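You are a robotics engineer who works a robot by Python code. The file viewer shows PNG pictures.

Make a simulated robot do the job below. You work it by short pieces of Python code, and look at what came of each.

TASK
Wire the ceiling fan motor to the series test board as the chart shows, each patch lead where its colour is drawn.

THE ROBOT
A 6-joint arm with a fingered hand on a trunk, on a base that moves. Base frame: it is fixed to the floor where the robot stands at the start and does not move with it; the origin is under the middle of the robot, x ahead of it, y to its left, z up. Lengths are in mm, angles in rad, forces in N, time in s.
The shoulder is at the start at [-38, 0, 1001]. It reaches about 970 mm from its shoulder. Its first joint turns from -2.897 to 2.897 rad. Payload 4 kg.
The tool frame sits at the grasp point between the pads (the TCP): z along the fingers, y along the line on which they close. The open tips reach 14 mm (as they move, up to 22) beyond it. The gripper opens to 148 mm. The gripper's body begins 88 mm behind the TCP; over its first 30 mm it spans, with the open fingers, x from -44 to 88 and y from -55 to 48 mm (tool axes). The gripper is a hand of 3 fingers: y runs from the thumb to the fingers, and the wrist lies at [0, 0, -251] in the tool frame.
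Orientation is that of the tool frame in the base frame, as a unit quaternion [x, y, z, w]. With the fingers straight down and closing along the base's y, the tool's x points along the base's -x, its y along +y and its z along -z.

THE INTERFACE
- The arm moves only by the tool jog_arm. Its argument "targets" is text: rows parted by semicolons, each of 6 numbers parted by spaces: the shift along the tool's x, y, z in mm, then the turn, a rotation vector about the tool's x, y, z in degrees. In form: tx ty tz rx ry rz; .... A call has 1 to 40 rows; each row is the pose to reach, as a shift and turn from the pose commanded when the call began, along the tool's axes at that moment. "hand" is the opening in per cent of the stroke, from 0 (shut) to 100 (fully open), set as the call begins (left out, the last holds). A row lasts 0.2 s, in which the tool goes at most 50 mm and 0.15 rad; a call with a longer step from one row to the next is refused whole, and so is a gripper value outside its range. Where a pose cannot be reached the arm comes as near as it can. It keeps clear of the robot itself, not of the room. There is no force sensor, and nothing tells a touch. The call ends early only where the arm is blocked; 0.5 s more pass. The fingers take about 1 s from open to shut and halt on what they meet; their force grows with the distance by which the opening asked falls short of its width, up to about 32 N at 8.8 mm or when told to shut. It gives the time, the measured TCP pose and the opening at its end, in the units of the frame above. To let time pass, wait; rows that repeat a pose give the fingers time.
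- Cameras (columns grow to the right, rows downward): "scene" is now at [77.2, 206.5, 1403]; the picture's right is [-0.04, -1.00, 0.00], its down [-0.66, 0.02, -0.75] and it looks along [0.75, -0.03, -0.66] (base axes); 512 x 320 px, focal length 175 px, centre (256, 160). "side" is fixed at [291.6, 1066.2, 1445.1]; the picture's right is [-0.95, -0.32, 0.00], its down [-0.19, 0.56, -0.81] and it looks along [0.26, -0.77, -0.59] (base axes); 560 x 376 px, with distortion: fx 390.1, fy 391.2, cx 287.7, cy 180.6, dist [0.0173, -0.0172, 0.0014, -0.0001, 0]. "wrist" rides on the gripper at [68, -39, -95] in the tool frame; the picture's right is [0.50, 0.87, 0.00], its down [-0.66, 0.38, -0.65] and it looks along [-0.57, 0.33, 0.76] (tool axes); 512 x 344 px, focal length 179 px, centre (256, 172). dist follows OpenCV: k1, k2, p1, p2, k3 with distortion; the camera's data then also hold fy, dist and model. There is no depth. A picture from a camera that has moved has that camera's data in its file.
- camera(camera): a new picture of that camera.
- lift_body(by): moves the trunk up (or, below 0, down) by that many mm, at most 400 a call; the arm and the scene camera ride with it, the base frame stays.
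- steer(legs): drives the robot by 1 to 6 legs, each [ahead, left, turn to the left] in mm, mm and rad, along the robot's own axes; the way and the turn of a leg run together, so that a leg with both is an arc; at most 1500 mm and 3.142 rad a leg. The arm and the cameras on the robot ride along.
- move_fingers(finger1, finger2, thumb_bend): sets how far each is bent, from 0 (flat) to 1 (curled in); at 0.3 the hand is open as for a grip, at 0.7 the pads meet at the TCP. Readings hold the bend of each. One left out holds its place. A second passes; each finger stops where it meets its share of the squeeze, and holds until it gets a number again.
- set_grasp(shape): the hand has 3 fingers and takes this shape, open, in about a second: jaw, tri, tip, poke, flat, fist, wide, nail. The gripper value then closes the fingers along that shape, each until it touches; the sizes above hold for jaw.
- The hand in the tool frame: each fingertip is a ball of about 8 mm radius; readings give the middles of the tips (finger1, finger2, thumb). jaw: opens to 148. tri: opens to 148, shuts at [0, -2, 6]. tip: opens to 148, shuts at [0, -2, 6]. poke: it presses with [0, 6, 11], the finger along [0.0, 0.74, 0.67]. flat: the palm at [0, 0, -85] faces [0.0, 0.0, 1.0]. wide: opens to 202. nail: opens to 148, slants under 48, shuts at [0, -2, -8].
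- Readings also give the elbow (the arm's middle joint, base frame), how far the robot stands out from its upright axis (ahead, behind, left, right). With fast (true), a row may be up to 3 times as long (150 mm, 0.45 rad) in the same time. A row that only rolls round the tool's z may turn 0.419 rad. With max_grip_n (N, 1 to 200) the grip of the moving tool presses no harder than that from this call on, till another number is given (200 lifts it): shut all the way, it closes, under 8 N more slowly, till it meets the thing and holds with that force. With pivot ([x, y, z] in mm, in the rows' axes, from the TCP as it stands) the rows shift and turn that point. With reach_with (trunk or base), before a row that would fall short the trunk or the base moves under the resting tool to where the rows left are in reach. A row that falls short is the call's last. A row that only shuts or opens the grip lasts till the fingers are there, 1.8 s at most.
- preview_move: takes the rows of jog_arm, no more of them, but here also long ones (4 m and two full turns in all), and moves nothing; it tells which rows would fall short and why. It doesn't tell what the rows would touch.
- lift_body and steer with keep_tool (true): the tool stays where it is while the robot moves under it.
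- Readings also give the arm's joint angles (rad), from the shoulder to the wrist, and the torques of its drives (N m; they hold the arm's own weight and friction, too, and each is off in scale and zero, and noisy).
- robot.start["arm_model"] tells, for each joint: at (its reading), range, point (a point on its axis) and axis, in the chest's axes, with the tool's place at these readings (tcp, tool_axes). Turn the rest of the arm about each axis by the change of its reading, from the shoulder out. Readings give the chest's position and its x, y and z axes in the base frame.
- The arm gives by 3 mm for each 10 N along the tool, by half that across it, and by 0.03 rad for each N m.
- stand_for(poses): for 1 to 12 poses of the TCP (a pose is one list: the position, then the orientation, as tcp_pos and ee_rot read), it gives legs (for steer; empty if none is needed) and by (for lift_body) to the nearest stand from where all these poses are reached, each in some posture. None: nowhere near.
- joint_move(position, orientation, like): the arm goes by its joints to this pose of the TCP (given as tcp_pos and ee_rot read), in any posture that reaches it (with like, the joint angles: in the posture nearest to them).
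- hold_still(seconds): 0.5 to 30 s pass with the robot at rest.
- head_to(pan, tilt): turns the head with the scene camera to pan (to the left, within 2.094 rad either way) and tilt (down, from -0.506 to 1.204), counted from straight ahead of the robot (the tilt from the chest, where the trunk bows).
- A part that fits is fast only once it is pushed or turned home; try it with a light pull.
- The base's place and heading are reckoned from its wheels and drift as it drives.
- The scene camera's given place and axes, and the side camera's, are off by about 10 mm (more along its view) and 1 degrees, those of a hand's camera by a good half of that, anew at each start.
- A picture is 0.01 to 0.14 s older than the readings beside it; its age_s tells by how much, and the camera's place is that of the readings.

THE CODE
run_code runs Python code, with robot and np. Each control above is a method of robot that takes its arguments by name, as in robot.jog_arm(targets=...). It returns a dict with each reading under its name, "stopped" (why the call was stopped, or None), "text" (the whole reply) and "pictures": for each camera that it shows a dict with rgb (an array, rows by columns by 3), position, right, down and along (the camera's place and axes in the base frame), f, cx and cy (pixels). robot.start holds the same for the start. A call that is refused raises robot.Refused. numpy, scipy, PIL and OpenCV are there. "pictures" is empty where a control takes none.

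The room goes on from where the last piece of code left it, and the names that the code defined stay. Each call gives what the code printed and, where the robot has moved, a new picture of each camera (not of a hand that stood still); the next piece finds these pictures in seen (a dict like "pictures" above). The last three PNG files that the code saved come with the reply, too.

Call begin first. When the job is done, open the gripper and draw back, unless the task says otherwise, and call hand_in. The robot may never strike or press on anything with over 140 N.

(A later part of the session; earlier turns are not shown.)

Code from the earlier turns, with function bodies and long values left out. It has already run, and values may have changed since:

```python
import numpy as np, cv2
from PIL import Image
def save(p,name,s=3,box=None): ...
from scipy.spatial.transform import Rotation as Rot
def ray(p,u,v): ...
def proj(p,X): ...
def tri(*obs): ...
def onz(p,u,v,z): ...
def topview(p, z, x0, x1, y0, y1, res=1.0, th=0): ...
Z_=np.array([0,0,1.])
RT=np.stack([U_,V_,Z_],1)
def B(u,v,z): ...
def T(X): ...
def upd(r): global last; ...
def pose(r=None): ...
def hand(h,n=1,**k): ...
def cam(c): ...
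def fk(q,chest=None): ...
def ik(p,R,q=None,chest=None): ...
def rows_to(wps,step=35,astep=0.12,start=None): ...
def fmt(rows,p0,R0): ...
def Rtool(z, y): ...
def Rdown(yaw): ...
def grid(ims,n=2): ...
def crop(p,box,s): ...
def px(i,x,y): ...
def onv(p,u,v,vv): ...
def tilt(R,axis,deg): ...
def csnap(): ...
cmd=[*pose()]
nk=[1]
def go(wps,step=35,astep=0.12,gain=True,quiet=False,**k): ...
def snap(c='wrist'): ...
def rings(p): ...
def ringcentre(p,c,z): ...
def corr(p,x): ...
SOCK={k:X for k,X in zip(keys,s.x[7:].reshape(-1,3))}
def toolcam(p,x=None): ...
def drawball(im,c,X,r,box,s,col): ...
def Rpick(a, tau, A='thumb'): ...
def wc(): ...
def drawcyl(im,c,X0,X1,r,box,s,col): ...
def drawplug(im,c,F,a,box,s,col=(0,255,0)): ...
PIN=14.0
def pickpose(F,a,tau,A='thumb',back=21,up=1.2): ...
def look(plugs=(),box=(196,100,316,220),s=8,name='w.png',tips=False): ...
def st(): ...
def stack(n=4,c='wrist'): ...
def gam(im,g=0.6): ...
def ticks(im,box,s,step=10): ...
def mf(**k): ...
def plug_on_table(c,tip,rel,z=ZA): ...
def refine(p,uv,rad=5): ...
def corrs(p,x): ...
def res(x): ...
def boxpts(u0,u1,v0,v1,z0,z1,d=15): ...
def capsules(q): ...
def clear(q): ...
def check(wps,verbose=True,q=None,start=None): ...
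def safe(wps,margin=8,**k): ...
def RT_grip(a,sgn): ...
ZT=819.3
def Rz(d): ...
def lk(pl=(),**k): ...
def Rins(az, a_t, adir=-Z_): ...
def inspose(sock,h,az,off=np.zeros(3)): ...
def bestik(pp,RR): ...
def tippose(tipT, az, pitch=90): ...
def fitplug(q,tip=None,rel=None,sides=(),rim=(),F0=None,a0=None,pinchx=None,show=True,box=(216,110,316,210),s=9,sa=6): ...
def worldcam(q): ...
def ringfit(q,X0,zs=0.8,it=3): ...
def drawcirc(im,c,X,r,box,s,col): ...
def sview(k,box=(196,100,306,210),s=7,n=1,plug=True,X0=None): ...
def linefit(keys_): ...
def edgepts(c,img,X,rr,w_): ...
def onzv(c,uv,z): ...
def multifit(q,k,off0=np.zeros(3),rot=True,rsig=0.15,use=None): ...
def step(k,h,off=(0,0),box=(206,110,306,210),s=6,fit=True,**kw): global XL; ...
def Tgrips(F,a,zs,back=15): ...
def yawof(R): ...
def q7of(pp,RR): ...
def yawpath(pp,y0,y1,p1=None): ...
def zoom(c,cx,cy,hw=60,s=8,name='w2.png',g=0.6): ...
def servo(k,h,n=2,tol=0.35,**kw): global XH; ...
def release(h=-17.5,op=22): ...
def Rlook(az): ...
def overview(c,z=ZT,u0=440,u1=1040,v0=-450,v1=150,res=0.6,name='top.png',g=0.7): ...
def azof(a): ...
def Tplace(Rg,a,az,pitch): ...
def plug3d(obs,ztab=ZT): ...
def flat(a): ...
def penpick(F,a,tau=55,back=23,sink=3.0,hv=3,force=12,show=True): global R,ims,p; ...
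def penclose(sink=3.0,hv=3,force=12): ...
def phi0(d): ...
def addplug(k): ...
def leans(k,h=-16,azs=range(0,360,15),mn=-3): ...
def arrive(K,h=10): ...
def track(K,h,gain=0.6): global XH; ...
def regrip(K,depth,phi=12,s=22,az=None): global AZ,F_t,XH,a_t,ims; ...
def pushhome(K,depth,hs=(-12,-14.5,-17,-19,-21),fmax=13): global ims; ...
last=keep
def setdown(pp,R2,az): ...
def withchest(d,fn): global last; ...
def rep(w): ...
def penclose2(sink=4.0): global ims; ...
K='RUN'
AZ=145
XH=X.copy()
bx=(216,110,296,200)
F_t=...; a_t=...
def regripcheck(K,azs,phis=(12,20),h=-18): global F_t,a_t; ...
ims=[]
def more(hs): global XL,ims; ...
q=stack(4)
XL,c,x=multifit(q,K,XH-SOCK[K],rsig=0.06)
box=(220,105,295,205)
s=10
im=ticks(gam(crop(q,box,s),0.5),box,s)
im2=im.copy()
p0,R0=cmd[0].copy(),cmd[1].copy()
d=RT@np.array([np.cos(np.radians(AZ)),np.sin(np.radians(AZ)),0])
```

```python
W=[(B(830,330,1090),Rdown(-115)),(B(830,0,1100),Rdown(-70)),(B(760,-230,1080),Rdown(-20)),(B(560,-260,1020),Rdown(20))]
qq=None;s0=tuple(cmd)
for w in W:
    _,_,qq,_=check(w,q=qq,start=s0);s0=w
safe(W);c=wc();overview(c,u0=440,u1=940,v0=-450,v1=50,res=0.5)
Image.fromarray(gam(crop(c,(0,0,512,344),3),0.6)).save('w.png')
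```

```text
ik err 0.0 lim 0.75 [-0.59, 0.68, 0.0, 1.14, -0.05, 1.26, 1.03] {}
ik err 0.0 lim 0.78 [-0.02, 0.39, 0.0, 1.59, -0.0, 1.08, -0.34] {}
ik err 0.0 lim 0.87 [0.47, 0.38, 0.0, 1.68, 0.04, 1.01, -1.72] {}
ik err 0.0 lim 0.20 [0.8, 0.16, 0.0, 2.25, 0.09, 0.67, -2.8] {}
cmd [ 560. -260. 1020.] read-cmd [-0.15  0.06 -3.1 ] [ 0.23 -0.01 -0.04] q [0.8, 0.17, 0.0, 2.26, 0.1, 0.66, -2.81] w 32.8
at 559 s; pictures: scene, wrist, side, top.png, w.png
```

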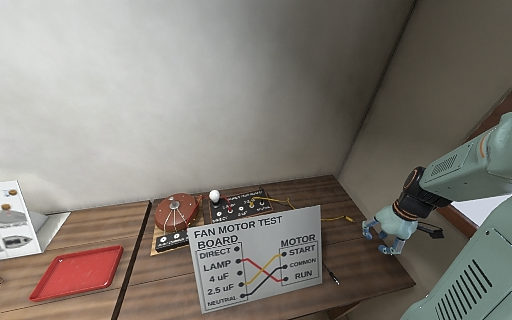

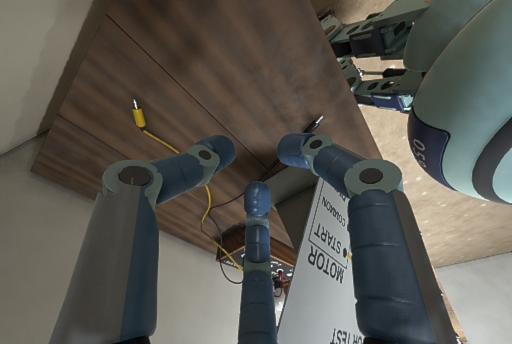

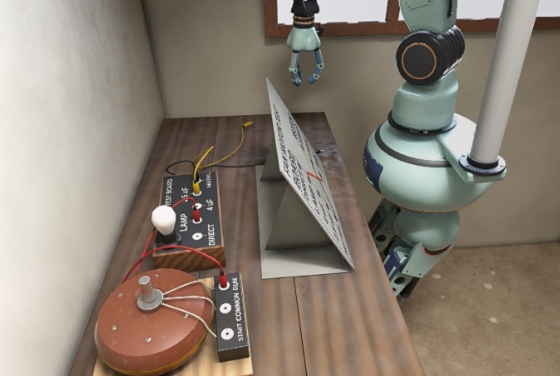

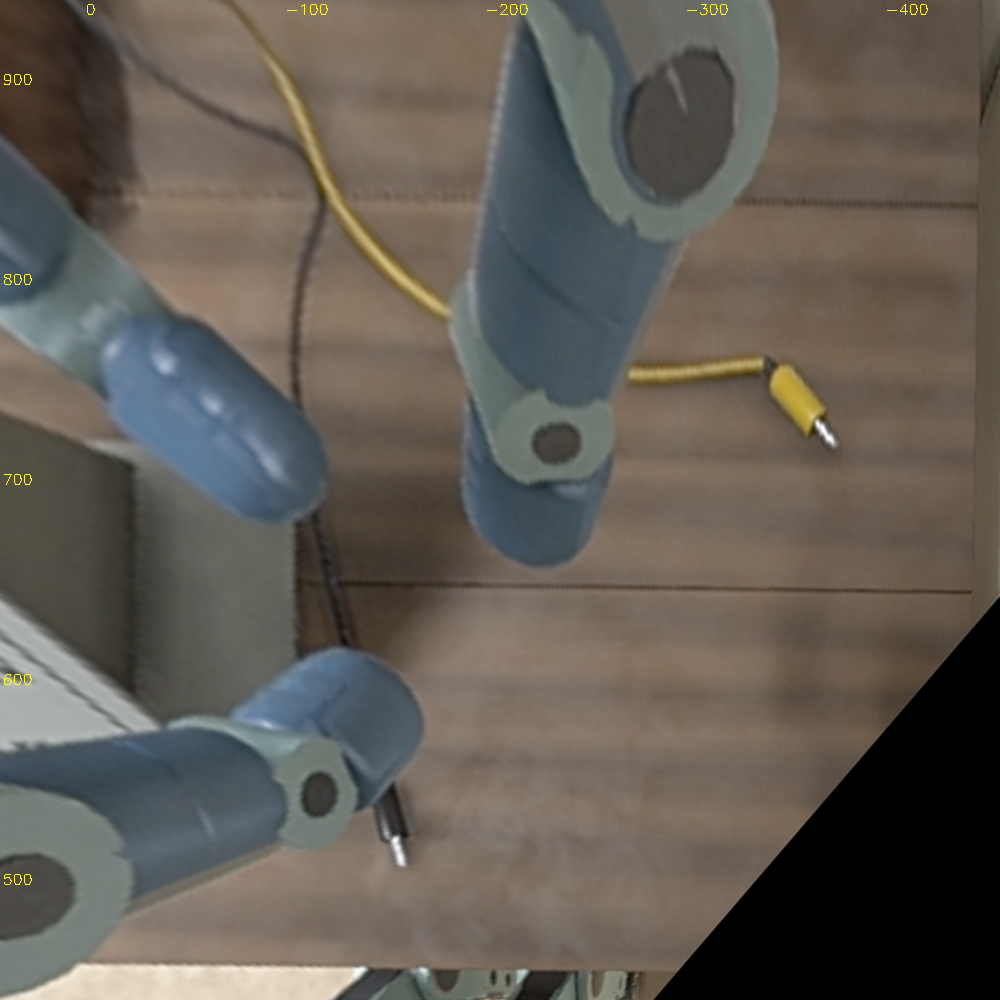

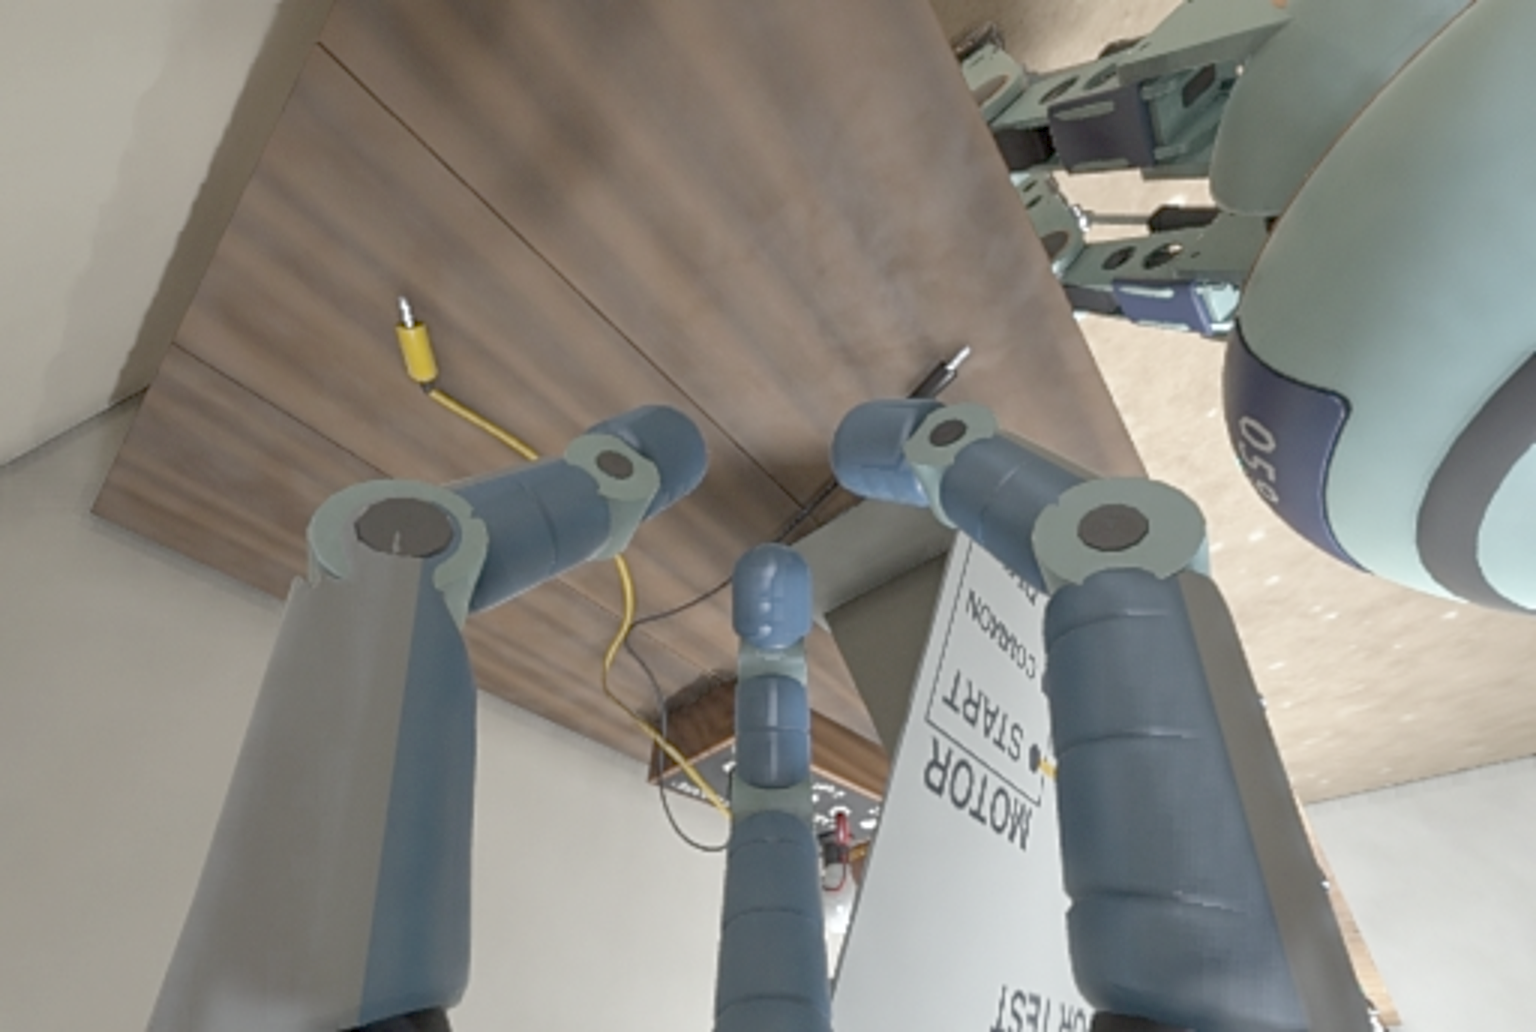

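```python
A=onz(c,322.7,116.0,825.5);Bq=onz(c,304,132.5,825.5);a_=(A-Bq)/np.linalg.norm(A-Bq);FA=A-a_*14;print(T(FA),azof(a_))
for sg,n,pg,Rg in Tgrips(FA,a_,ZT): print(sg,n,round(yawof(Rg)),q7of(pg,Rg))
for pos in ((540,-200),(540,-240),(580,-240),(540,-280),(600,-280)):
  for az in (160,175,190):
    a=RT@np.array([np.cos(np.radians(az)),np.sin(np.radians(az)),0])
    w=pickpose(B(*pos,825.5),a,57,back=23,up=-1)
    for qq in bestik(*w):
        print(pos,az,np.round(qq,2).tolist(),{k:v for k,v in clear(qq).items() if v[0]<60})
```

```text
[ 521.14 -151.67  825.5 ] 189.38639323427907
1 thumb 9 [(np.float64(1.19), (4, 'chart'))]
1 finger2 -111 []
1 finger1 129 []
-1 thumb -171 []
-1 finger2 69 []
-1 finger1 -51 []
(540, -200) 160 [0.52, 1.1, 0.0, 1.56, -0.13, 1.4, -0.11] {'chart': (53, 'cam')}
(540, -200) 175 [0.41, 1.07, 0.0, 1.62, -0.27, 1.34, -0.15] {'chart': (25, 'cam')}
(540, -200) 190 [0.31, 1.04, 0.0, 1.72, -0.41, 1.25, -0.17] {'chart': (-7, 'fore')}
(540, -240) 160 [0.58, 1.13, 0.0, 1.46, -0.18, 1.45, -0.15] {'rightwall': (32, 'wrist')}
(540, -240) 175 [0.48, 1.1, 0.0, 1.55, -0.32, 1.37, -0.2] {'chart': (56, 'cam')}
(540, -240) 190 [0.38, 1.06, 0.0, 1.67, -0.47, 1.28, -0.21] {'chart': (17, 'fore')}
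(580, -240) 160 [0.55, 1.19, 0.0, 1.3, -0.15, 1.56, -0.15] {'rightwall': (32, 'wrist')}
(580, -240) 175 [0.45, 1.15, 0.0, 1.39, -0.29, 1.48, -0.21] {'chart': (54, 'fore')}
(580, -240) 190 [0.35, 1.11, 0.0, 1.52, -0.43, 1.37, -0.25] {'chart': (22, 'fore')}
(540, -280) 160 [0.64, 1.18, 0.0, 1.35, -0.22, 1.51, -0.2] {'rightwall': (-8, 'wrist')}
(540, -280) 175 [0.54, 1.13, 0.0, 1.46, -0.36, 1.42, -0.24] {'rightwall': (52, 'wrist')}
(540, -280) 190 [0.45, 1.08, 0.0, 1.6, -0.52, 1.3, -0.26] {'chart': (44, 'fore')}
(600, -280) 160 [0.58, 1.28, 0.0, 1.09, -0.18, 1.68, -0.19] {'rightwall': (-8, 'wrist')}
(600, -280) 175 [0.49, 1.22, 0.0, 1.21, -0.32, 1.58, -0.27] {'rightwall': (52, 'wrist')}
(600, -280) 190 [0.4, 1.16, 0.0, 1.36, -0.47, 1.45, -0.32] {'chart': (42, 'fore')}
at 559 s; pictures: none, as the robot has not moved
```

```python
def oldchest(fn):
    global last
    sv=last;last=dict(sv);last['chest position']=[232.4,100.9,1102.2];last['chest axes']=[[0.9053,0.3956,-0.1547],[-0.4004,0.9164,0.0002],[0.1418,0.0618,0.988]]
    try: return fn()
    finally: last=sv
def f():
    for sg,n,pg,Rg in Tgrips(FA,a_,ZT):
        print(sg,n,round(yawof(Rg)))
        for q7 in (-2,0,2):
            qq,e=ik(pg,Rg,[0.5,0.6,0,2.2,0,0.3,q7])
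            if e<3: print('    %.1f'%e,np.round(qq,2).tolist(),{k:v for k,v in clear(qq).items() if v[0]<60})
f();print('old');oldchest(f)
```

```text
1 thumb 9
    0.0 [0.53, 0.65, 0.0, 2.54, -0.33, -0.13, -1.95] {'chart': (4, 'f150')}
    0.0 [0.53, 0.65, 0.0, 2.54, -0.33, -0.13, -1.95] {'chart': (4, 'f150')}
    0.0 [0.53, 0.65, 0.0, 2.54, 2.81, 0.13, 1.19] {'chart': (4, 'f150')}
1 finger2 -111
    0.0 [0.53, 0.65, 0.0, 2.54, 2.82, 0.13, -2.99] {'chart': (4, 'f30')}
    0.0 [0.53, 0.65, 0.0, 2.54, -0.33, -0.13, 0.15] {'chart': (4, 'f30')}
    0.0 [0.53, 0.65, 0.0, 2.54, -0.33, -0.13, 0.15] {'chart': (4, 'f30')}
1 finger1 129
    0.0 [0.53, 0.65, 0.0, 2.54, 2.81, 0.13, -0.9] {'chart': (4, 'f270')}
    0.0 [0.53, 0.65, 0.0, 2.54, -0.33, -0.13, 2.24] {'chart': (4, 'f270')}
-1 thumb -171
    0.0 [0.55, 0.65, 0.0, 2.52, 2.75, 0.11, -1.91] {'chart': (-8, 'cam')}
    0.0 [0.55, 0.65, 0.0, 2.52, 2.75, 0.11, -1.91] {'chart': (-8, 'cam')}
    0.0 [0.55, 0.65, 0.0, 2.52, -0.39, -0.11, 1.23] {'chart': (-8, 'cam')}
-1 finger2 69
    0.0 [0.55, 0.65, 0.0, 2.52, -0.39, -0.11, -2.95] {'chart': (3, 'f150')}
    0.0 [0.55, 0.65, 0.0, 2.52, 2.75, 0.11, 0.19] {'chart': (3, 'f150')}
    0.0 [0.55, 0.65, 0.0, 2.52, 2.75, 0.11, 0.19] {'chart': (3, 'f150')}
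-1 finger1 -51
    0.0 [0.55, 0.65, 0.0, 2.52, -0.39, -0.11, -0.86] {'chart': (3, 'f30')}
    0.0 [0.55, 0.65, 0.0, 2.52, 2.75, 0.11, 2.28] {'chart': (3, 'f30')}
old
1 thumb 9
    0.0 [0.5, 0.36, 0.0, 2.53, 0.57, 0.14, -2.8] {'chart': (4, 'f150')}
    0.0 [0.5, 0.36, 0.0, 2.53, 0.57, 0.14, -2.8] {'chart': (4, 'f150')}
1 finger2 -111
    0.0 [0.5, 0.36, 0.0, 2.53, 0.57, 0.14, -0.71] {'chart': (4, 'f30')}
    0.0 [0.5, 0.36, 0.0, 2.53, 0.57, 0.14, -0.71] {'chart': (4, 'f30')}
    0.0 [0.5, 0.36, 0.0, 2.53, 0.57, 0.14, -0.71] {'chart': (4, 'f30')}
1 finger1 129
    0.0 [0.5, 0.36, 0.0, 2.53, -2.57, -0.14, -1.76] {'chart': (4, 'f270')}
    0.0 [0.5, 0.36, 0.0, 2.53, 0.57, 0.14, 1.39] {'chart': (4, 'f270')}
    0.0 [0.5, 0.36, 0.0, 2.53, 0.57, 0.14, 1.39] {'chart': (4, 'f270')}
-1 thumb -171
    0.0 [0.52, 0.37, 0.0, 2.51, 0.54, 0.15, 0.34] {'chart': (-8, 'cam')}
    0.0 [0.52, 0.37, 0.0, 2.51, 0.54, 0.15, 0.34] {'chart': (-8, 'cam')}
    0.0 [0.52, 0.37, 0.0, 2.51, 0.54, 0.15, 0.34] {'chart': (-8, 'cam')}
-1 finger2 69
    0.0 [0.52, 0.37, 0.0, 2.51, 0.54, 0.15, 2.44] {'chart': (3, 'f150')}
    0.0 [0.52, 0.37, 0.0, 2.51, 0.54, 0.15, 2.44] {'chart': (3, 'f150')}
-1 finger1 -51
    0.0 [0.52, 0.37, 0.0, 2.51, 0.54, 0.15, -1.75] {'chart': (3, 'f30')}
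    0.0 [0.52, 0.37, 0.0, 2.51, 0.54, 0.15, -1.75] {'chart': (3, 'f30')}
at 559 s; pictures: none, as the robot has not moved
```

```python
for d in ((-80,0,0),(-110,0,0)):
    print(d);withchest(d,f)
def g():
    for pos,az in (((550,-235),175),((560,-225),170)):
        a=RT@np.array([np.cos(np.radians(az)),np.sin(np.radians(az)),0])
        rep(pickpose(B(*pos,825.5),a,57,back=23,up=-1))
withchest((-110,0,0),g)
```

```text
(-80, 0, 0)
1 thumb 9
    0.0 [0.41, 0.67, 0.0, 2.33, 0.45, 0.08, -2.6] {'chart': (4, 'f150')}
    0.0 [0.41, 0.67, 0.0, 2.33, -2.69, -0.08, 0.54] {'chart': (4, 'f150')}
1 finger2 -111
    0.0 [0.41, 0.67, 0.0, 2.33, 0.45, 0.08, -0.51] {'chart': (4, 'f30')}
    0.0 [0.41, 0.67, 0.0, 2.33, 0.45, 0.08, -0.51] {'chart': (4, 'f30')}
    0.0 [0.41, 0.67, 0.0, 2.33, 0.45, 0.08, -0.51] {'chart': (4, 'f30')}
1 finger1 129
    0.0 [0.41, 0.67, 0.0, 2.33, -2.69, -0.08, -1.56] {'chart': (4, 'f270')}
    0.0 [0.41, 0.67, 0.0, 2.33, 0.45, 0.08, 1.59] {'chart': (4, 'f270')}
    0.0 [0.41, 0.67, 0.0, 2.33, 0.45, 0.08, 1.59] {'chart': (4, 'f270')}
-1 thumb -171
    0.0 [0.43, 0.67, 0.0, 2.32, 0.4, 0.09, 0.57] {'chart': (-8, 'cam')}
    0.0 [0.43, 0.67, 0.0, 2.32, 0.4, 0.09, 0.57] {'chart': (-8, 'cam')}
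    0.0 [0.43, 0.67, 0.0, 2.32, 0.4, 0.09, 0.57] {'chart': (-8, 'cam')}
-1 finger2 69
    0.0 [0.43, 0.67, 0.0, 2.32, -2.74, -0.09, -0.48] {'chart': (3, 'f150')}
    0.0 [0.43, 0.67, 0.0, 2.32, 0.4, 0.09, 2.66] {'chart': (3, 'f150')}
    0.0 [0.43, 0.67, 0.0, 2.32, 0.4, 0.09, 2.66] {'chart': (3, 'f150')}
-1 finger1 -51
    0.0 [0.43, 0.67, 0.0, 2.32, 0.4, 0.09, -1.53] {'chart': (3, 'f30')}
    0.0 [0.43, 0.67, 0.0, 2.32, 0.4, 0.09, -1.53] {'chart': (3, 'f30')}
(-110, 0, 0)
1 thumb 9
    0.0 [0.38, 0.68, 0.0, 2.25, 0.22, 0.14, -2.34] {'chart': (4, 'f150')}
    0.0 [0.38, 0.68, 0.0, 2.25, 0.22, 0.14, -2.34] {'chart': (4, 'f150')}
1 finger2 -111
    0.0 [0.38, 0.68, 0.0, 2.25, 0.22, 0.14, -0.24] {'chart': (4, 'f30')}
    0.0 [0.38, 0.68, 0.0, 2.25, 0.22, 0.14, -0.24] {'chart': (4, 'f30')}
    0.0 [0.38, 0.68, 0.0, 2.25, 0.22, 0.14, -0.24] {'chart': (4, 'f30')}
1 finger1 129
    1.5 [0.38, 0.68, 0.0, 2.25, -2.86, -0.14, -1.36] {'chart': (4, 'f270')}
    0.0 [0.38, 0.68, 0.0, 2.25, 0.22, 0.14, 1.85] {'chart': (4, 'f270')}
    0.0 [0.38, 0.68, 0.0, 2.25, 0.22, 0.14, 1.85] {'chart': (4, 'f270')}
-1 thumb -171
    0.0 [0.4, 0.69, 0.0, 2.23, 0.21, 0.15, 0.79] {'chart': (-8, 'cam')}
    0.0 [0.4, 0.69, 0.0, 2.23, 0.21, 0.15, 0.79] {'chart': (-8, 'cam')}
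    0.0 [0.4, 0.69, 0.0, 2.23, 0.21, 0.15, 0.79] {'chart': (-8, 'cam')}
-1 finger2 69
    0.0 [0.4, 0.69, 0.0, 2.23, 0.21, 0.15, 2.88] {'chart': (3, 'f150')}
    0.0 [0.4, 0.69, 0.0, 2.23, 0.21, 0.15, 2.88] {'chart': (3, 'f150')}
-1 finger1 -51
    0.0 [0.4, 0.69, 0.0, 2.23, 0.21, 0.15, -1.3] {'chart': (3, 'f30')}
    0.0 [0.4, 0.69, 0.0, 2.23, 0.21, 0.15, -1.3] {'chart': (3, 'f30')}
    [0.39, 1.3, 0.0, 1.0, -0.24, 1.72, -0.24] {'chart': (38, 'fore')}
    [0.4, 1.34, 0.0, 0.92, -0.18, 1.78, -0.19] {'chart': (42, 'fore')}
at 559 s; pictures: none, as the robot has not moved
```

```python
safe([(B(570,-260,1040),Rdown(5))])
r=upd(robot.lift_body(by=-60));upd(robot.hold_still(seconds=0.5))
cmd[0],cmd[1]=pose();nk[0]=0
print(T(cmd[0]),last['chest position'],last['chest axes'])
upd(robot.set_grasp(shape='nail'));hand(20,4);st()
def lean(Rr,az,deg):
    d=RT@np.array([np.cos(np.radians(az)),np.sin(np.radians(az)),0]);return Rot.from_rotvec(np.cross(Z_,d)*np.radians(deg)).as_matrix()@Rr
sg,n,pg,Rg=Tgrips(FA,a_,ZT)[0];Rl=lean(Rg,320,8);print(T(Rl[:,2]))
W=[(B(560,-230,950),Rl),(B(548,-185,900),Rl),(pg+B(3,-12,45),Rl)]
for w in W: safe(w,step=20)
check([(pg+Z_*16,Rl),(pg,Rl)])
c,_=look([(FA,a_)],box=(186,70,326,210),s=7,name=None);Image.fromarray(ticks(gam(_,0.5),(186,70,326,210),7)).save('w.png')
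```

```text
cmd [ 570. -260. 1040.] read-cmd [ 1.91 -0.42  0.2 ] [-0.11  0.02 -0.02] q [0.78, 0.14, 0.0, 2.21, 0.09, 0.74, -2.51] w 32.8
[ 570.64 -259.09  980.5 ] [232.8, 102.1, 1103.5] [[0.9055, 0.3956, -0.1538], [-0.4003, 0.9164, 0.0], [0.141, 0.0615, 0.9881]]
29.7 [0.67, 0.67, 0.56] [[19.8, 10.9, -8.3], [-19.0, 10.6, -8.0], [-0.6, -22.5, -7.8]] [2.08, -11.39, 0.07, -8.18, -0.06, 0.06, 0.07]
[-0.11  0.09 -0.99]
cmd [ 560. -230.  950.] read-cmd [ 0.84  0.09 -0.9 ] [-0.33 -0.27 -0.02] q [0.71, 0.18, 0.0, 2.17, 0.13, 0.81, -2.55] w 29.7
cmd [ 548. -185.  900.] read-cmd [-1.11 -0.81 -0.6 ] [ 0.3   0.23 -0.14] q [0.63, 0.22, 0.0, 2.31, 0.17, 0.63, -2.52] w 29.7
cmd [ 538.2  -156.78  864.3 ] read-cmd [-2.81 -0.95  0.  ] [ 0.42  0.21 -0.15] q [0.56, 0.28, 0.0, 2.4, 0.22, 0.49, -2.51] w 29.7
ik err 0.0 lim 0.14 [0.52, 0.4, 0.0, 2.42, 0.31, 0.33, -2.57] {'chart': (8, 'f150')}
at 569 s; pictures: scene, wrist, side, w.png
```

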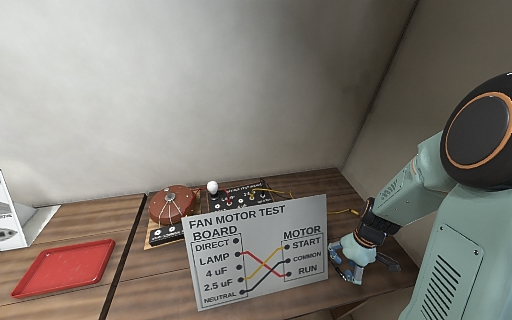

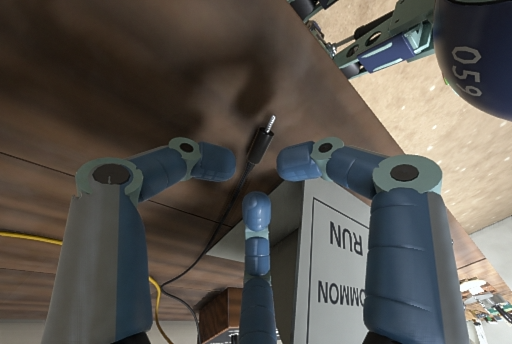

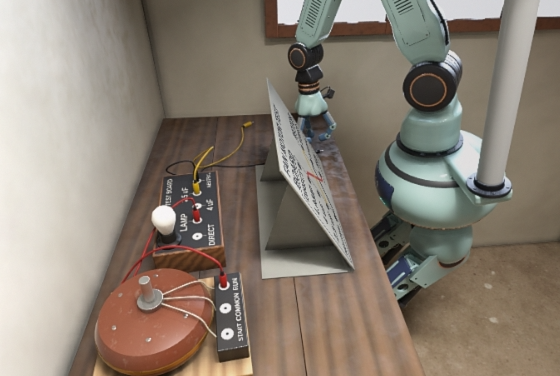

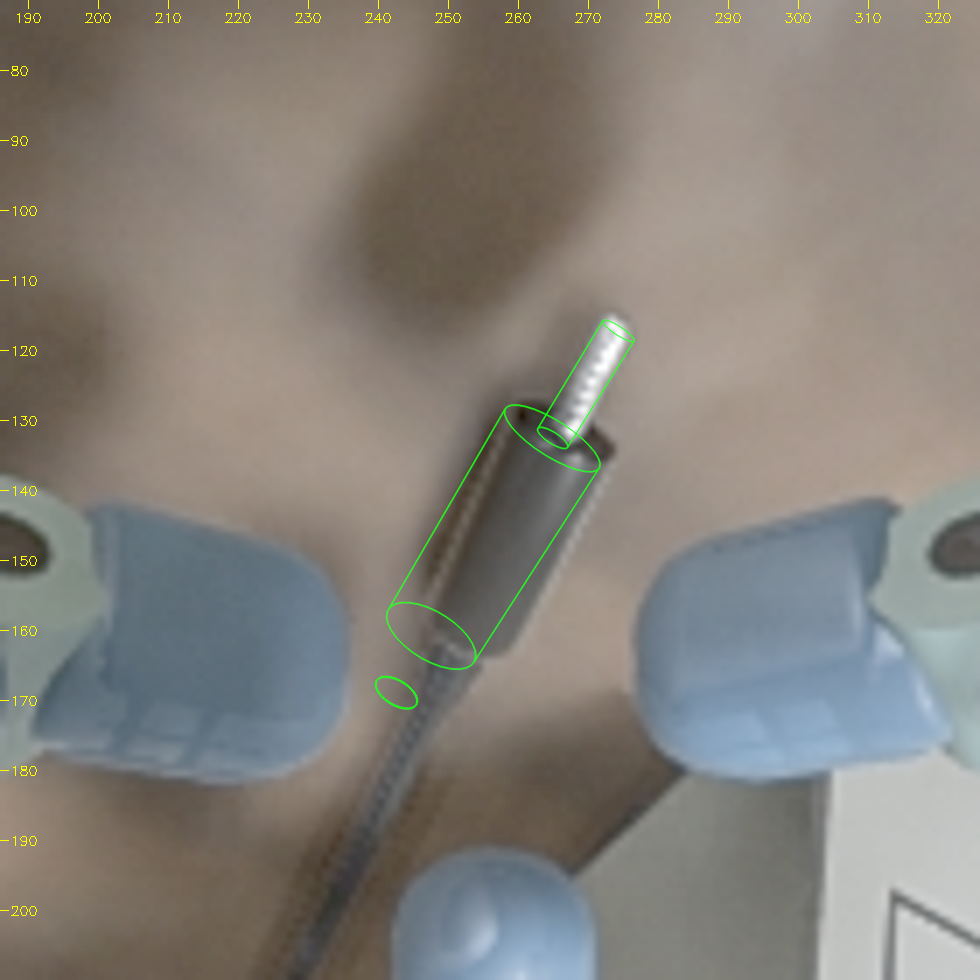

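```python
FA,a_=plug_on_table(c,(274.6,115.6),(248.0,170.5),z=825.5);print(azof(a_))
sg,n,pg,Rg=Tgrips(FA,a_,ZT)[0];Rl=lean(Rg,315,9)
check([(pg+Z_*16,Rl),(pg,Rl)])
safe([(pg+B(0,-3,28),Rl)],step=8,margin=4);safe([(pg+Z_*14,Rl)],step=6,margin=4)
c,_=look([(FA,a_)],box=(186,90,326,230),s=7,name=None,tips=True);Image.fromarray(ticks(gam(_,0.5),(186,90,326,230),7)).save('w.png')
```

```text
len 55.2 F [ 520.32 -150.76  825.5 ] a [-0.96 -0.27  0.  ]
195.52477352333372
ik err 0.0 lim 0.14 [0.53, 0.41, 0.0, 2.42, 0.34, 0.35, -2.72] {'chart': (2, 'f150')}
Traceback (most recent call last):
  File "code130", line 4, in <module>
    safe([(pg+B(0,-3,28),Rl)],step=8,margin=4);safe([(pg+Z_*14,Rl)],step=6,margin=4)
    ~~~~^^^^^^^^^^^^^^^^^^^^^^^^^^^^^^^^^^^^^^
  File "code35", line 37, in safe
    if w_>1.5 or m<margin: raise RuntimeError('unsafe %s %s'%(w_,out))
                           ^^^^^^^^^^^^^^^^^^^^^^^^^^^^^^^^^^^^^^^^^^^
RuntimeError: unsafe 2.0853234928138565e-13 {'chart': (1, 'f150'), 'bulb': (455, 'f150'), 'shaft': (604, 'f150'), 'motor': (516, 'f150'), 'plug_NEUTRAL': (307, 'f150'), 'plug_uf25': (330, 'f150'), 'plug_LAMP': (391, 'f150'), 'plug_RUN': (504, 'f150'), 'backwall': (391, 'wrist'), 'rightwall': (179, 'wrist')}
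at 569 s; pictures: none, as the robot has not moved
```

```python
for dy in (0,-6,-10):
  for laz,ld in ((315,9),(295,10),(290,13)):
    R_=lean(Rz(dy)@Rg,laz,ld)
    print(dy,laz,ld,end=' ');check([(pg+B(0,-6,28),R_),(pg+Z_*14,R_),(pg,R_)])
```

```text
0 315 9 ik err 0.0 lim 0.14 [0.53, 0.41, 0.0, 2.42, 0.34, 0.35, -2.72] {'chart': (2, 'f150')}
0 295 10 ik err 0.0 lim 0.08 [0.58, 0.41, 0.0, 2.43, 0.51, 0.37, -2.92] {'chart': (3, 'f150')}
0 290 13 ik err 0.0 lim 0.02 [0.61, 0.43, 0.0, 2.4, 0.54, 0.43, -2.98] {'chart': (5, 'f150')}
-6 315 9 ik err 0.0 lim 0.14 [0.53, 0.41, 0.0, 2.42, 0.34, 0.35, -2.61] {'chart': (7, 'f150')}
-6 295 10 ik err 0.0 lim 0.14 [0.58, 0.41, 0.0, 2.43, 0.51, 0.37, -2.81] {'chart': (8, 'f150')}
-6 290 13 ik err 0.0 lim 0.12 [0.61, 0.43, 0.0, 2.4, 0.54, 0.43, -2.88] {'chart': (10, 'f150')}
-10 315 9 ik err 0.0 lim 0.14 [0.53, 0.41, 0.0, 2.42, 0.34, 0.35, -2.54] {'chart': (10, 'f150')}
-10 295 10 ik err 0.0 lim 0.14 [0.58, 0.41, 0.0, 2.43, 0.51, 0.37, -2.74] {'chart': (12, 'f150')}
-10 290 13 ik err 0.0 lim 0.16 [0.61, 0.43, 0.0, 2.4, 0.54, 0.43, -2.81] {'chart': (14, 'f150')}
at 569 s; pictures: none, as the robot has not moved
```

```python
Rl=lean(Rz(-8)@Rg,310,9)
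safe([(pg+B(0,-6,28),Rl)],step=8,margin=4,hand=23);safe([(pg+Z_*12,Rl)],step=6,margin=4)
c,_=look([(FA,a_)],box=(186,100,326,240),s=7,name=None,tips=True);Image.fromarray(ticks(gam(_,0.5),(186,100,326,240),7)).save('w.png')
p1,R1=pose();print([T(p1+R1@np.array(t)-pg) for t in last['fingertips']])
```

```text
cmd [ 533.57 -148.41  847.3 ] read-cmd [1.69 0.38 1.9 ] [-0.22  0.18  0.19] q [0.56, 0.32, 0.0, 2.42, 0.29, 0.44, -2.55] w 32.4
cmd [ 533.57 -142.41  831.3 ] read-cmd [-1.57 -0.2   1.4 ] [ 0.35 -0.02  0.29] q [0.55, 0.37, 0.0, 2.43, 0.35, 0.39, -2.6] w 32.4
[array([-24.22,   7.91,  24.34]), array([19.67, 13.83, 21.12]), array([  2.1 , -25.76,  18.29])]
at 571 s; pictures: scene, wrist, side, w.png
```

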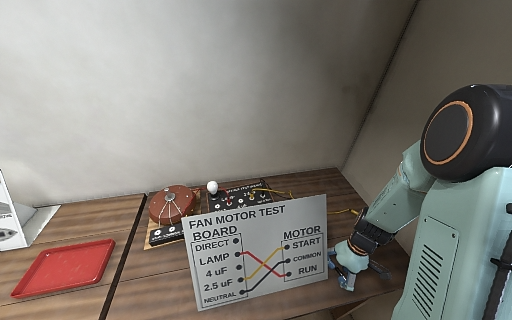

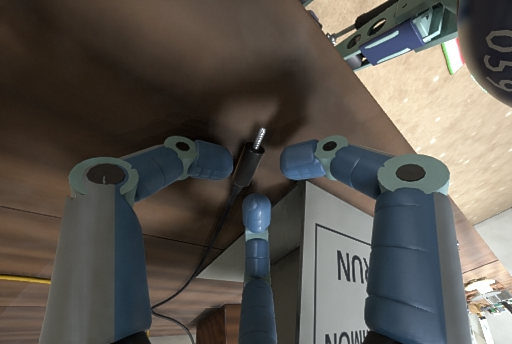

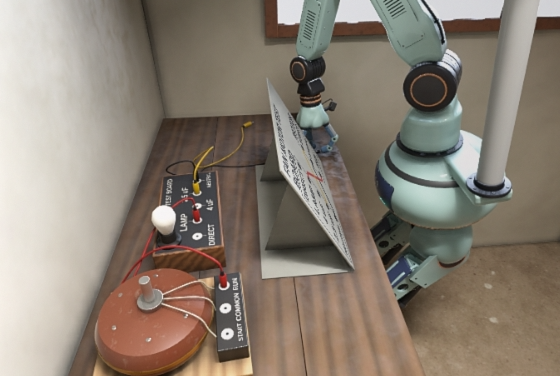

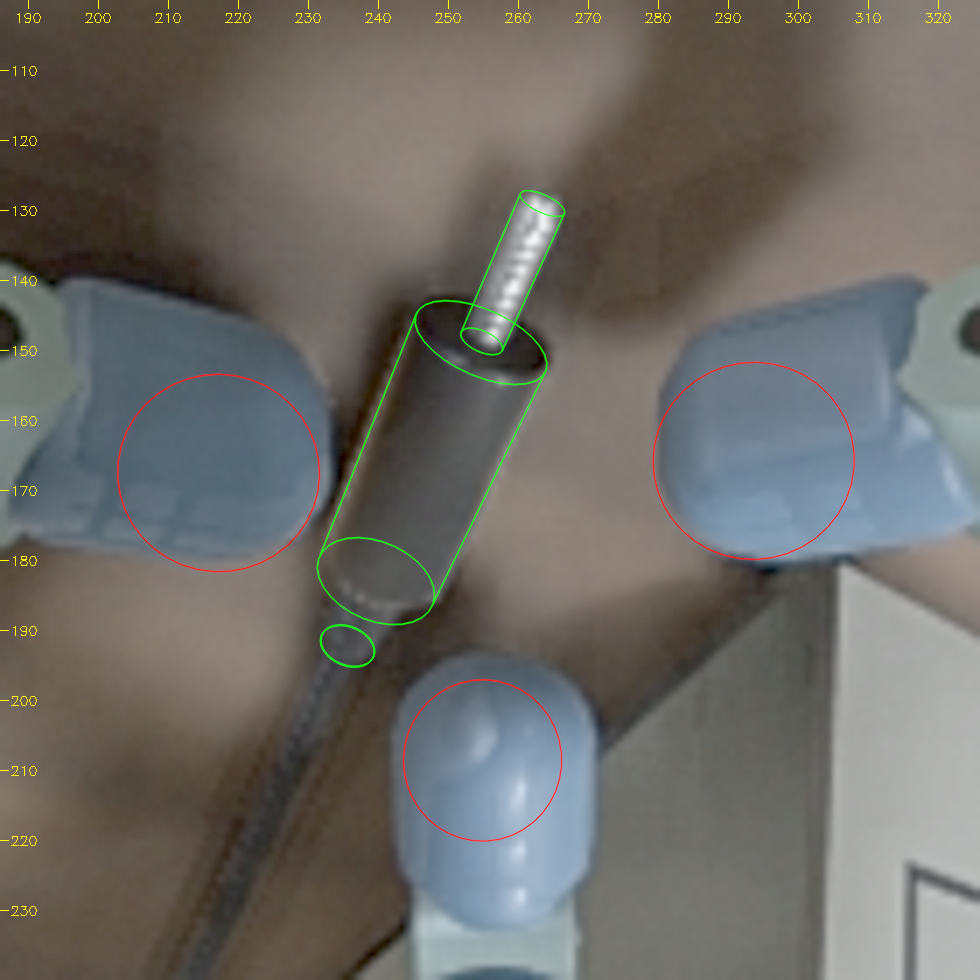

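```python
ims=[]
go((pg-Z_*1.0,Rl),step=4,gain=False,quiet=True);st()
hand(0,4,max_grip_n=5);st();lk(box=(196,120,316,240))
go([(pg+Z_*6,Rl),(pg+B(0,-5,15),Rl)],step=5,gain=False,quiet=True);st();lk(box=(196,120,316,240))
Image.fromarray(grid(ims,2)).save('w.png')
```

```text
33.2 [0.65, 0.65, 0.54] [[22.1, 12.4, -7.5], [-22.3, 12.1, -8.0], [-0.5, -22.7, -10.9]] [0.81, -11.68, 0.09, -3.19, 0.09, 0.26, 0.04]
16.0 [0.74, 0.72, 0.57] [[9.3, 4.6, -9.9], [-10.5, 7.5, -9.4], [-0.6, -17.9, -10.4]] [1.72, -11.59, 0.18, -2.31, 0.04, 0.45, 0.04]
15.3 [0.73, 0.72, 0.57] [[11.2, 4.5, -9.3], [-11.1, 6.4, -8.5], [-0.5, -17.7, -9.2]] [1.33, -13.03, 0.28, -4.35, -0.09, 0.22, 0.07]
at 575 s; pictures: scene, wrist, side, w.png
```

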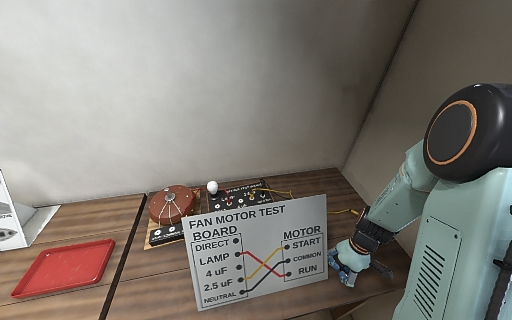

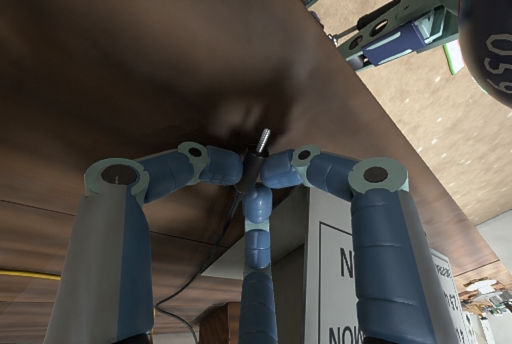

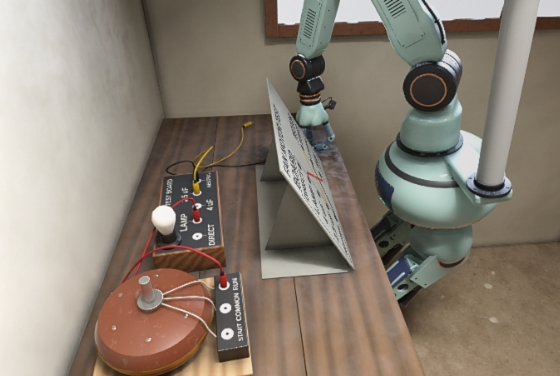

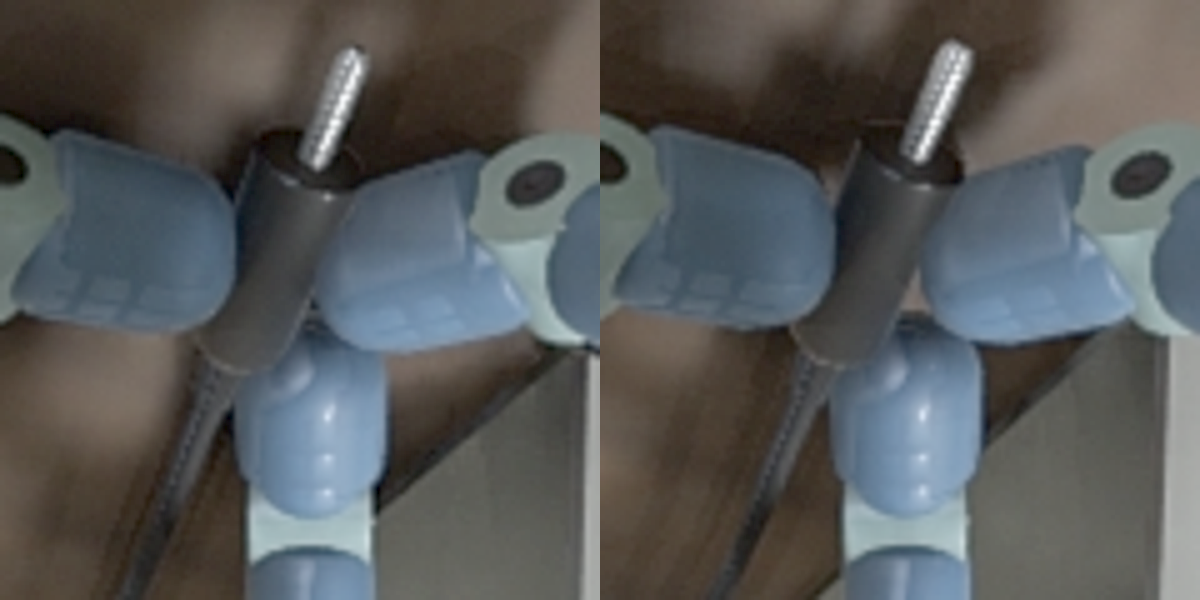

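```python
for pos,az in (((560,-235),172),((570,-245),175),((570,-255),180),((590,-250),178)):
    a=RT@np.array([np.cos(np.radians(az)),np.sin(np.radians(az)),0])
    print(pos,az);rep(pickpose(B(*pos,825.5),a,57,back=23,up=-1))
az=175;pp=B(585,-246,ZT);R2=Tplace(Rz(-4)@Rg,a_,az,0)@np.eye(3)
R2=Rz(az-191.5)@Rz(-8)@Rg
W=[(pg+B(8,-35,22),Rl),(pp+Z_*18,R2)];check(W+[(pp,R2)])
d=[np.cos(np.radians(az)),np.sin(np.radians(az))];check([(pp+Z_*50,R2),(pp+Z_*62,Rpick(d,15))])
safe(W,step=10,astep=0.06,margin=5);st()
cb=setdown(pp,R2,az)
```

```text
(560, -235) 172
    [0.46, 0.95, 0.0, 1.46, -0.23, 1.54, -0.23] {'chart': (45, 'fore')}
(570, -245) 175
    [0.45, 0.97, 0.0, 1.42, -0.27, 1.56, -0.26] {'chart': (41, 'fore')}
(570, -255) 180
    [0.43, 0.96, 0.0, 1.44, -0.33, 1.53, -0.29] {'chart': (35, 'fore')}
(590, -250) 178
    [0.42, 1.0, 0.0, 1.35, -0.29, 1.6, -0.28] {'chart': (33, 'fore')}
ik err 0.0 lim 0.18 [0.67, 0.48, 0.0, 2.22, 0.3, 0.33, -2.37] {'chart': (27, 'f150')}
ik err 0.0 lim 0.19 [0.6, 0.42, 0.0, 2.04, -0.06, 0.78, -0.48] {'chart': (39, 'palm')}
cmd [ 585.  -246.   837.3] read-cmd [-0.38  1.68  0.1 ] [0.14 0.08 0.06] q [0.67, 0.43, 0.0, 2.22, 0.26, 0.38, -2.33] w 15.3
15.3 [0.73, 0.72, 0.57] [[11.2, 4.5, -9.3], [-11.1, 6.4, -8.5], [-0.5, -17.7, -9.2]] [1.8, -14.13, 0.28, -5.65, 0.0, -0.03, 0.0]
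at 591 s; pictures: scene, wrist, side, w2.png
```

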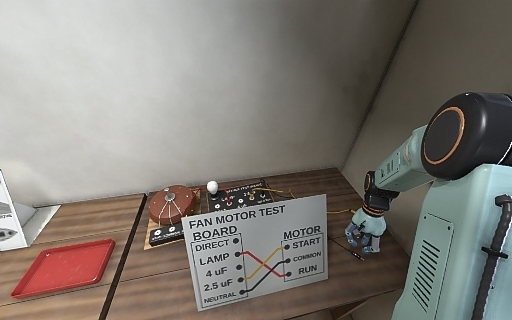

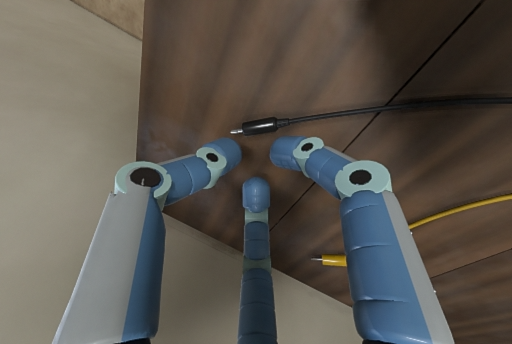

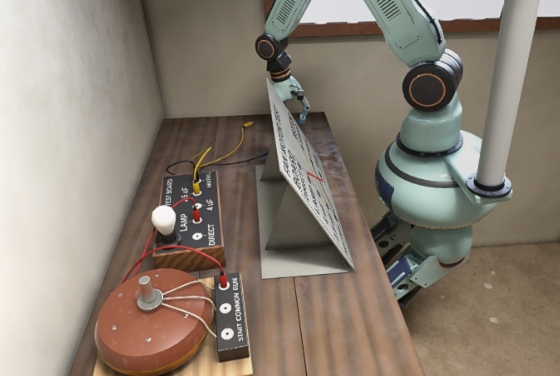

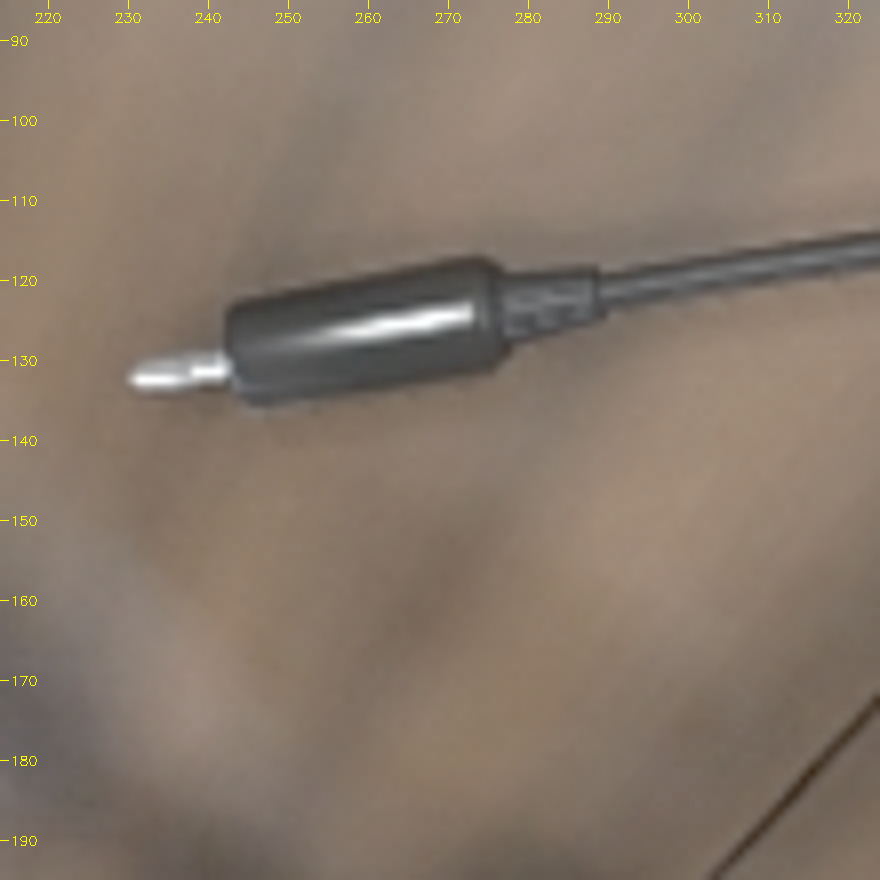

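```python
FA,a_=plug_on_table(cb,(230,132.2),(289.3,121.5),z=825.5);print(azof(a_))
overview(cb,u0=480,u1=900,v0=-440,v1=-20,res=0.5)
w=pickpose(FA,a_,57,back=23,up=-1);rep(w)
def newchest(fn):
    global last
    sv=last;last=dict(sv);last['chest position']=[251.1,109.3,1165.7];last['chest axes']=[[0.9133,0.399,-0.0816],[-0.4003,0.9164,0.0001],[0.0748,0.0326,0.9967]]
    try: return fn()
    finally: last=sv
newchest(lambda:rep(w))
for pos,az in (((590,-290),212),((620,-310),215),((660,-310),222),((600,-320),215)):
    a=RT@np.array([np.cos(np.radians(az)),np.sin(np.radians(az)),0])
    print(pos,az);w=pickpose(B(*pos,825.5),a,57,back=23,up=-1);rep(w);newchest(lambda:rep(w))
```

```text
len 54.6 F [ 560.45 -248.23  825.5 ] a [-0.77 -0.64  0.  ]
219.9723021270267
    [0.19, 0.79, 0.0, 1.89, -0.76, 1.18, -0.28] {'chart': (-52, 'fore')}
    [0.2, 1.0, 0.0, 1.89, -0.82, 1.1, -0.16] {'chart': (-36, 'fore')}
(590, -290) 212
    [0.3, 0.87, 0.0, 1.65, -0.69, 1.31, -0.39] {'chart': (-16, 'fore')}
    [0.31, 1.07, 0.0, 1.65, -0.73, 1.22, -0.3] {'chart': (2, 'fore')}
(620, -310) 215
    [0.3, 0.91, 0.0, 1.54, -0.72, 1.34, -0.46] {'chart': (-8, 'fore')}
    [0.31, 1.1, 0.0, 1.54, -0.76, 1.26, -0.37] {'chart': (13, 'fore')}
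(660, -310) 222
    [0.25, 0.94, 0.0, 1.48, -0.77, 1.34, -0.51] {'chart': (-11, 'fore')}
    [0.26, 1.12, 0.0, 1.48, -0.82, 1.27, -0.42] {'chart': (12, 'fore')}
(600, -320) 215
    [0.33, 0.89, 0.0, 1.61, -0.75, 1.29, -0.44] {'chart': (-5, 'fore')}
    [0.34, 1.08, 0.0, 1.61, -0.8, 1.22, -0.34] {'chart': (13, 'fore')}
at 591 s; pictures: top.png
```

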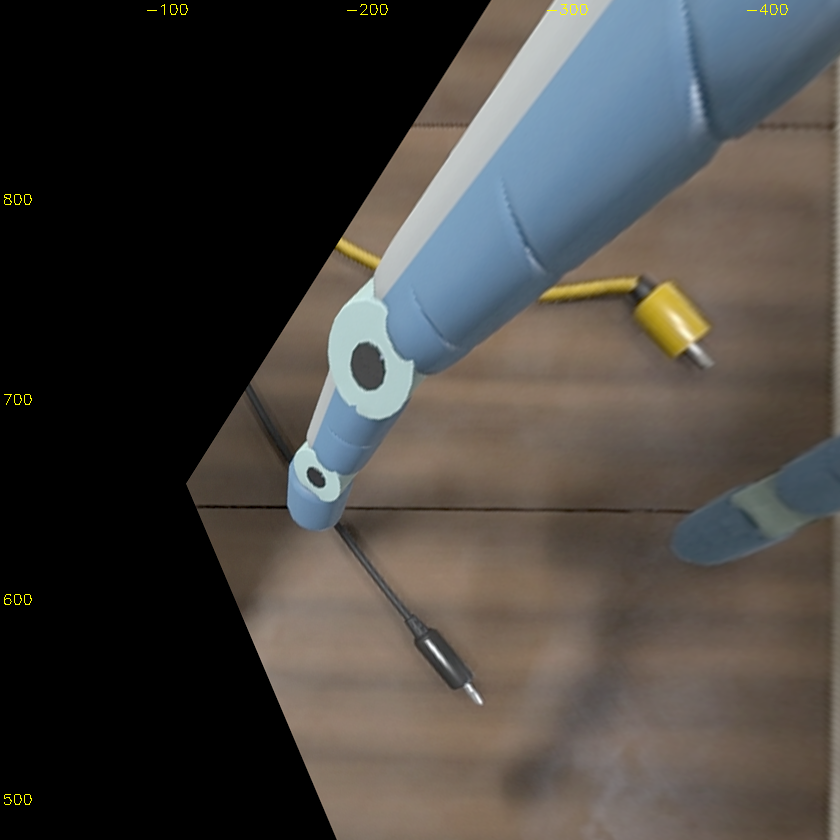

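```python
opts=Tgrips(FA,a_,ZT)
for sg,n,pg,Rg in opts:
    print(sg,n,round(yawof(Rg)),q7of(pg,Rg),q7of(B(622,-340,ZT+8),Rz(5)@Rg),q7of(B(595,-255,ZT),Rz(-60)@Rg))
print(yawof(cmd[1]))
```

```text
1 thumb 40 [] [(np.float64(2.96), (-21, 'rightwall'))] [(np.float64(-2.15), (90, 'chart'))]
1 finger2 -80 [(np.float64(-1.17), (68, 'chart'))] [(np.float64(-1.23), (12, 'rightwall'))] [(np.float64(-0.06), (54, 'chart'))]
1 finger1 160 [(np.float64(0.92), (77, 'chart'))] [(np.float64(0.87), (12, 'rightwall'))] [(np.float64(2.03), (82, 'rightwall'))]
-1 thumb -140 [(np.float64(-0.11), (35, 'chart'))] [(np.float64(-0.18), (12, 'rightwall'))] [(np.float64(0.99), (90, 'chart'))]
-1 finger2 100 [(np.float64(1.98), (86, 'chart'))] [(np.float64(1.92), (2, 'rightwall'))] []
-1 finger1 -20 [(np.float64(-2.21), (86, 'chart'))] [(np.float64(-2.27), (12, 'rightwall'))] [(np.float64(-1.11), (73, 'chart'))]
-95.00564344508118
at 591 s; pictures: none, as the robot has not moved
```

```python
sg,n,pg,Rg=opts[1]
safe([(pg+B(0,-10,70),Rg)],step=15)
upd(robot.set_grasp(shape='nail'));hand(22,4)
safe([(pg+Z_*30,Rg)],step=10);safe([(pg+Z_*14,Rg)],step=6)
c,_=look([(FA,a_)],box=(186,100,326,240),s=7,name=None,tips=True);Image.fromarray(ticks(gam(_,0.5),(186,100,326,240),7)).save('w.png')
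```

```text
cmd [ 569.05 -245.14  889.3 ] read-cmd [-0.67 -1.41  0.8 ] [-0.41 -0.03  0.03] q [0.71, 0.28, 0.0, 2.26, 0.2, 0.49, -1.06] w 23.6
cmd [ 569.05 -235.14  849.3 ] read-cmd [1.12 1.6  0.6 ] [ 0.18  0.14 -0.02] q [0.68, 0.37, 0.0, 2.28, 0.27, 0.38, -1.1] w 32.4
cmd [ 569.05 -235.14  833.3 ] read-cmd [ 1.95  1.   -1.2 ] [ 0.09  0.07 -0.12] q [0.67, 0.42, 0.0, 2.28, 0.3, 0.33, -1.13] w 32.4
at 599 s; pictures: scene, wrist, side, w.png
```

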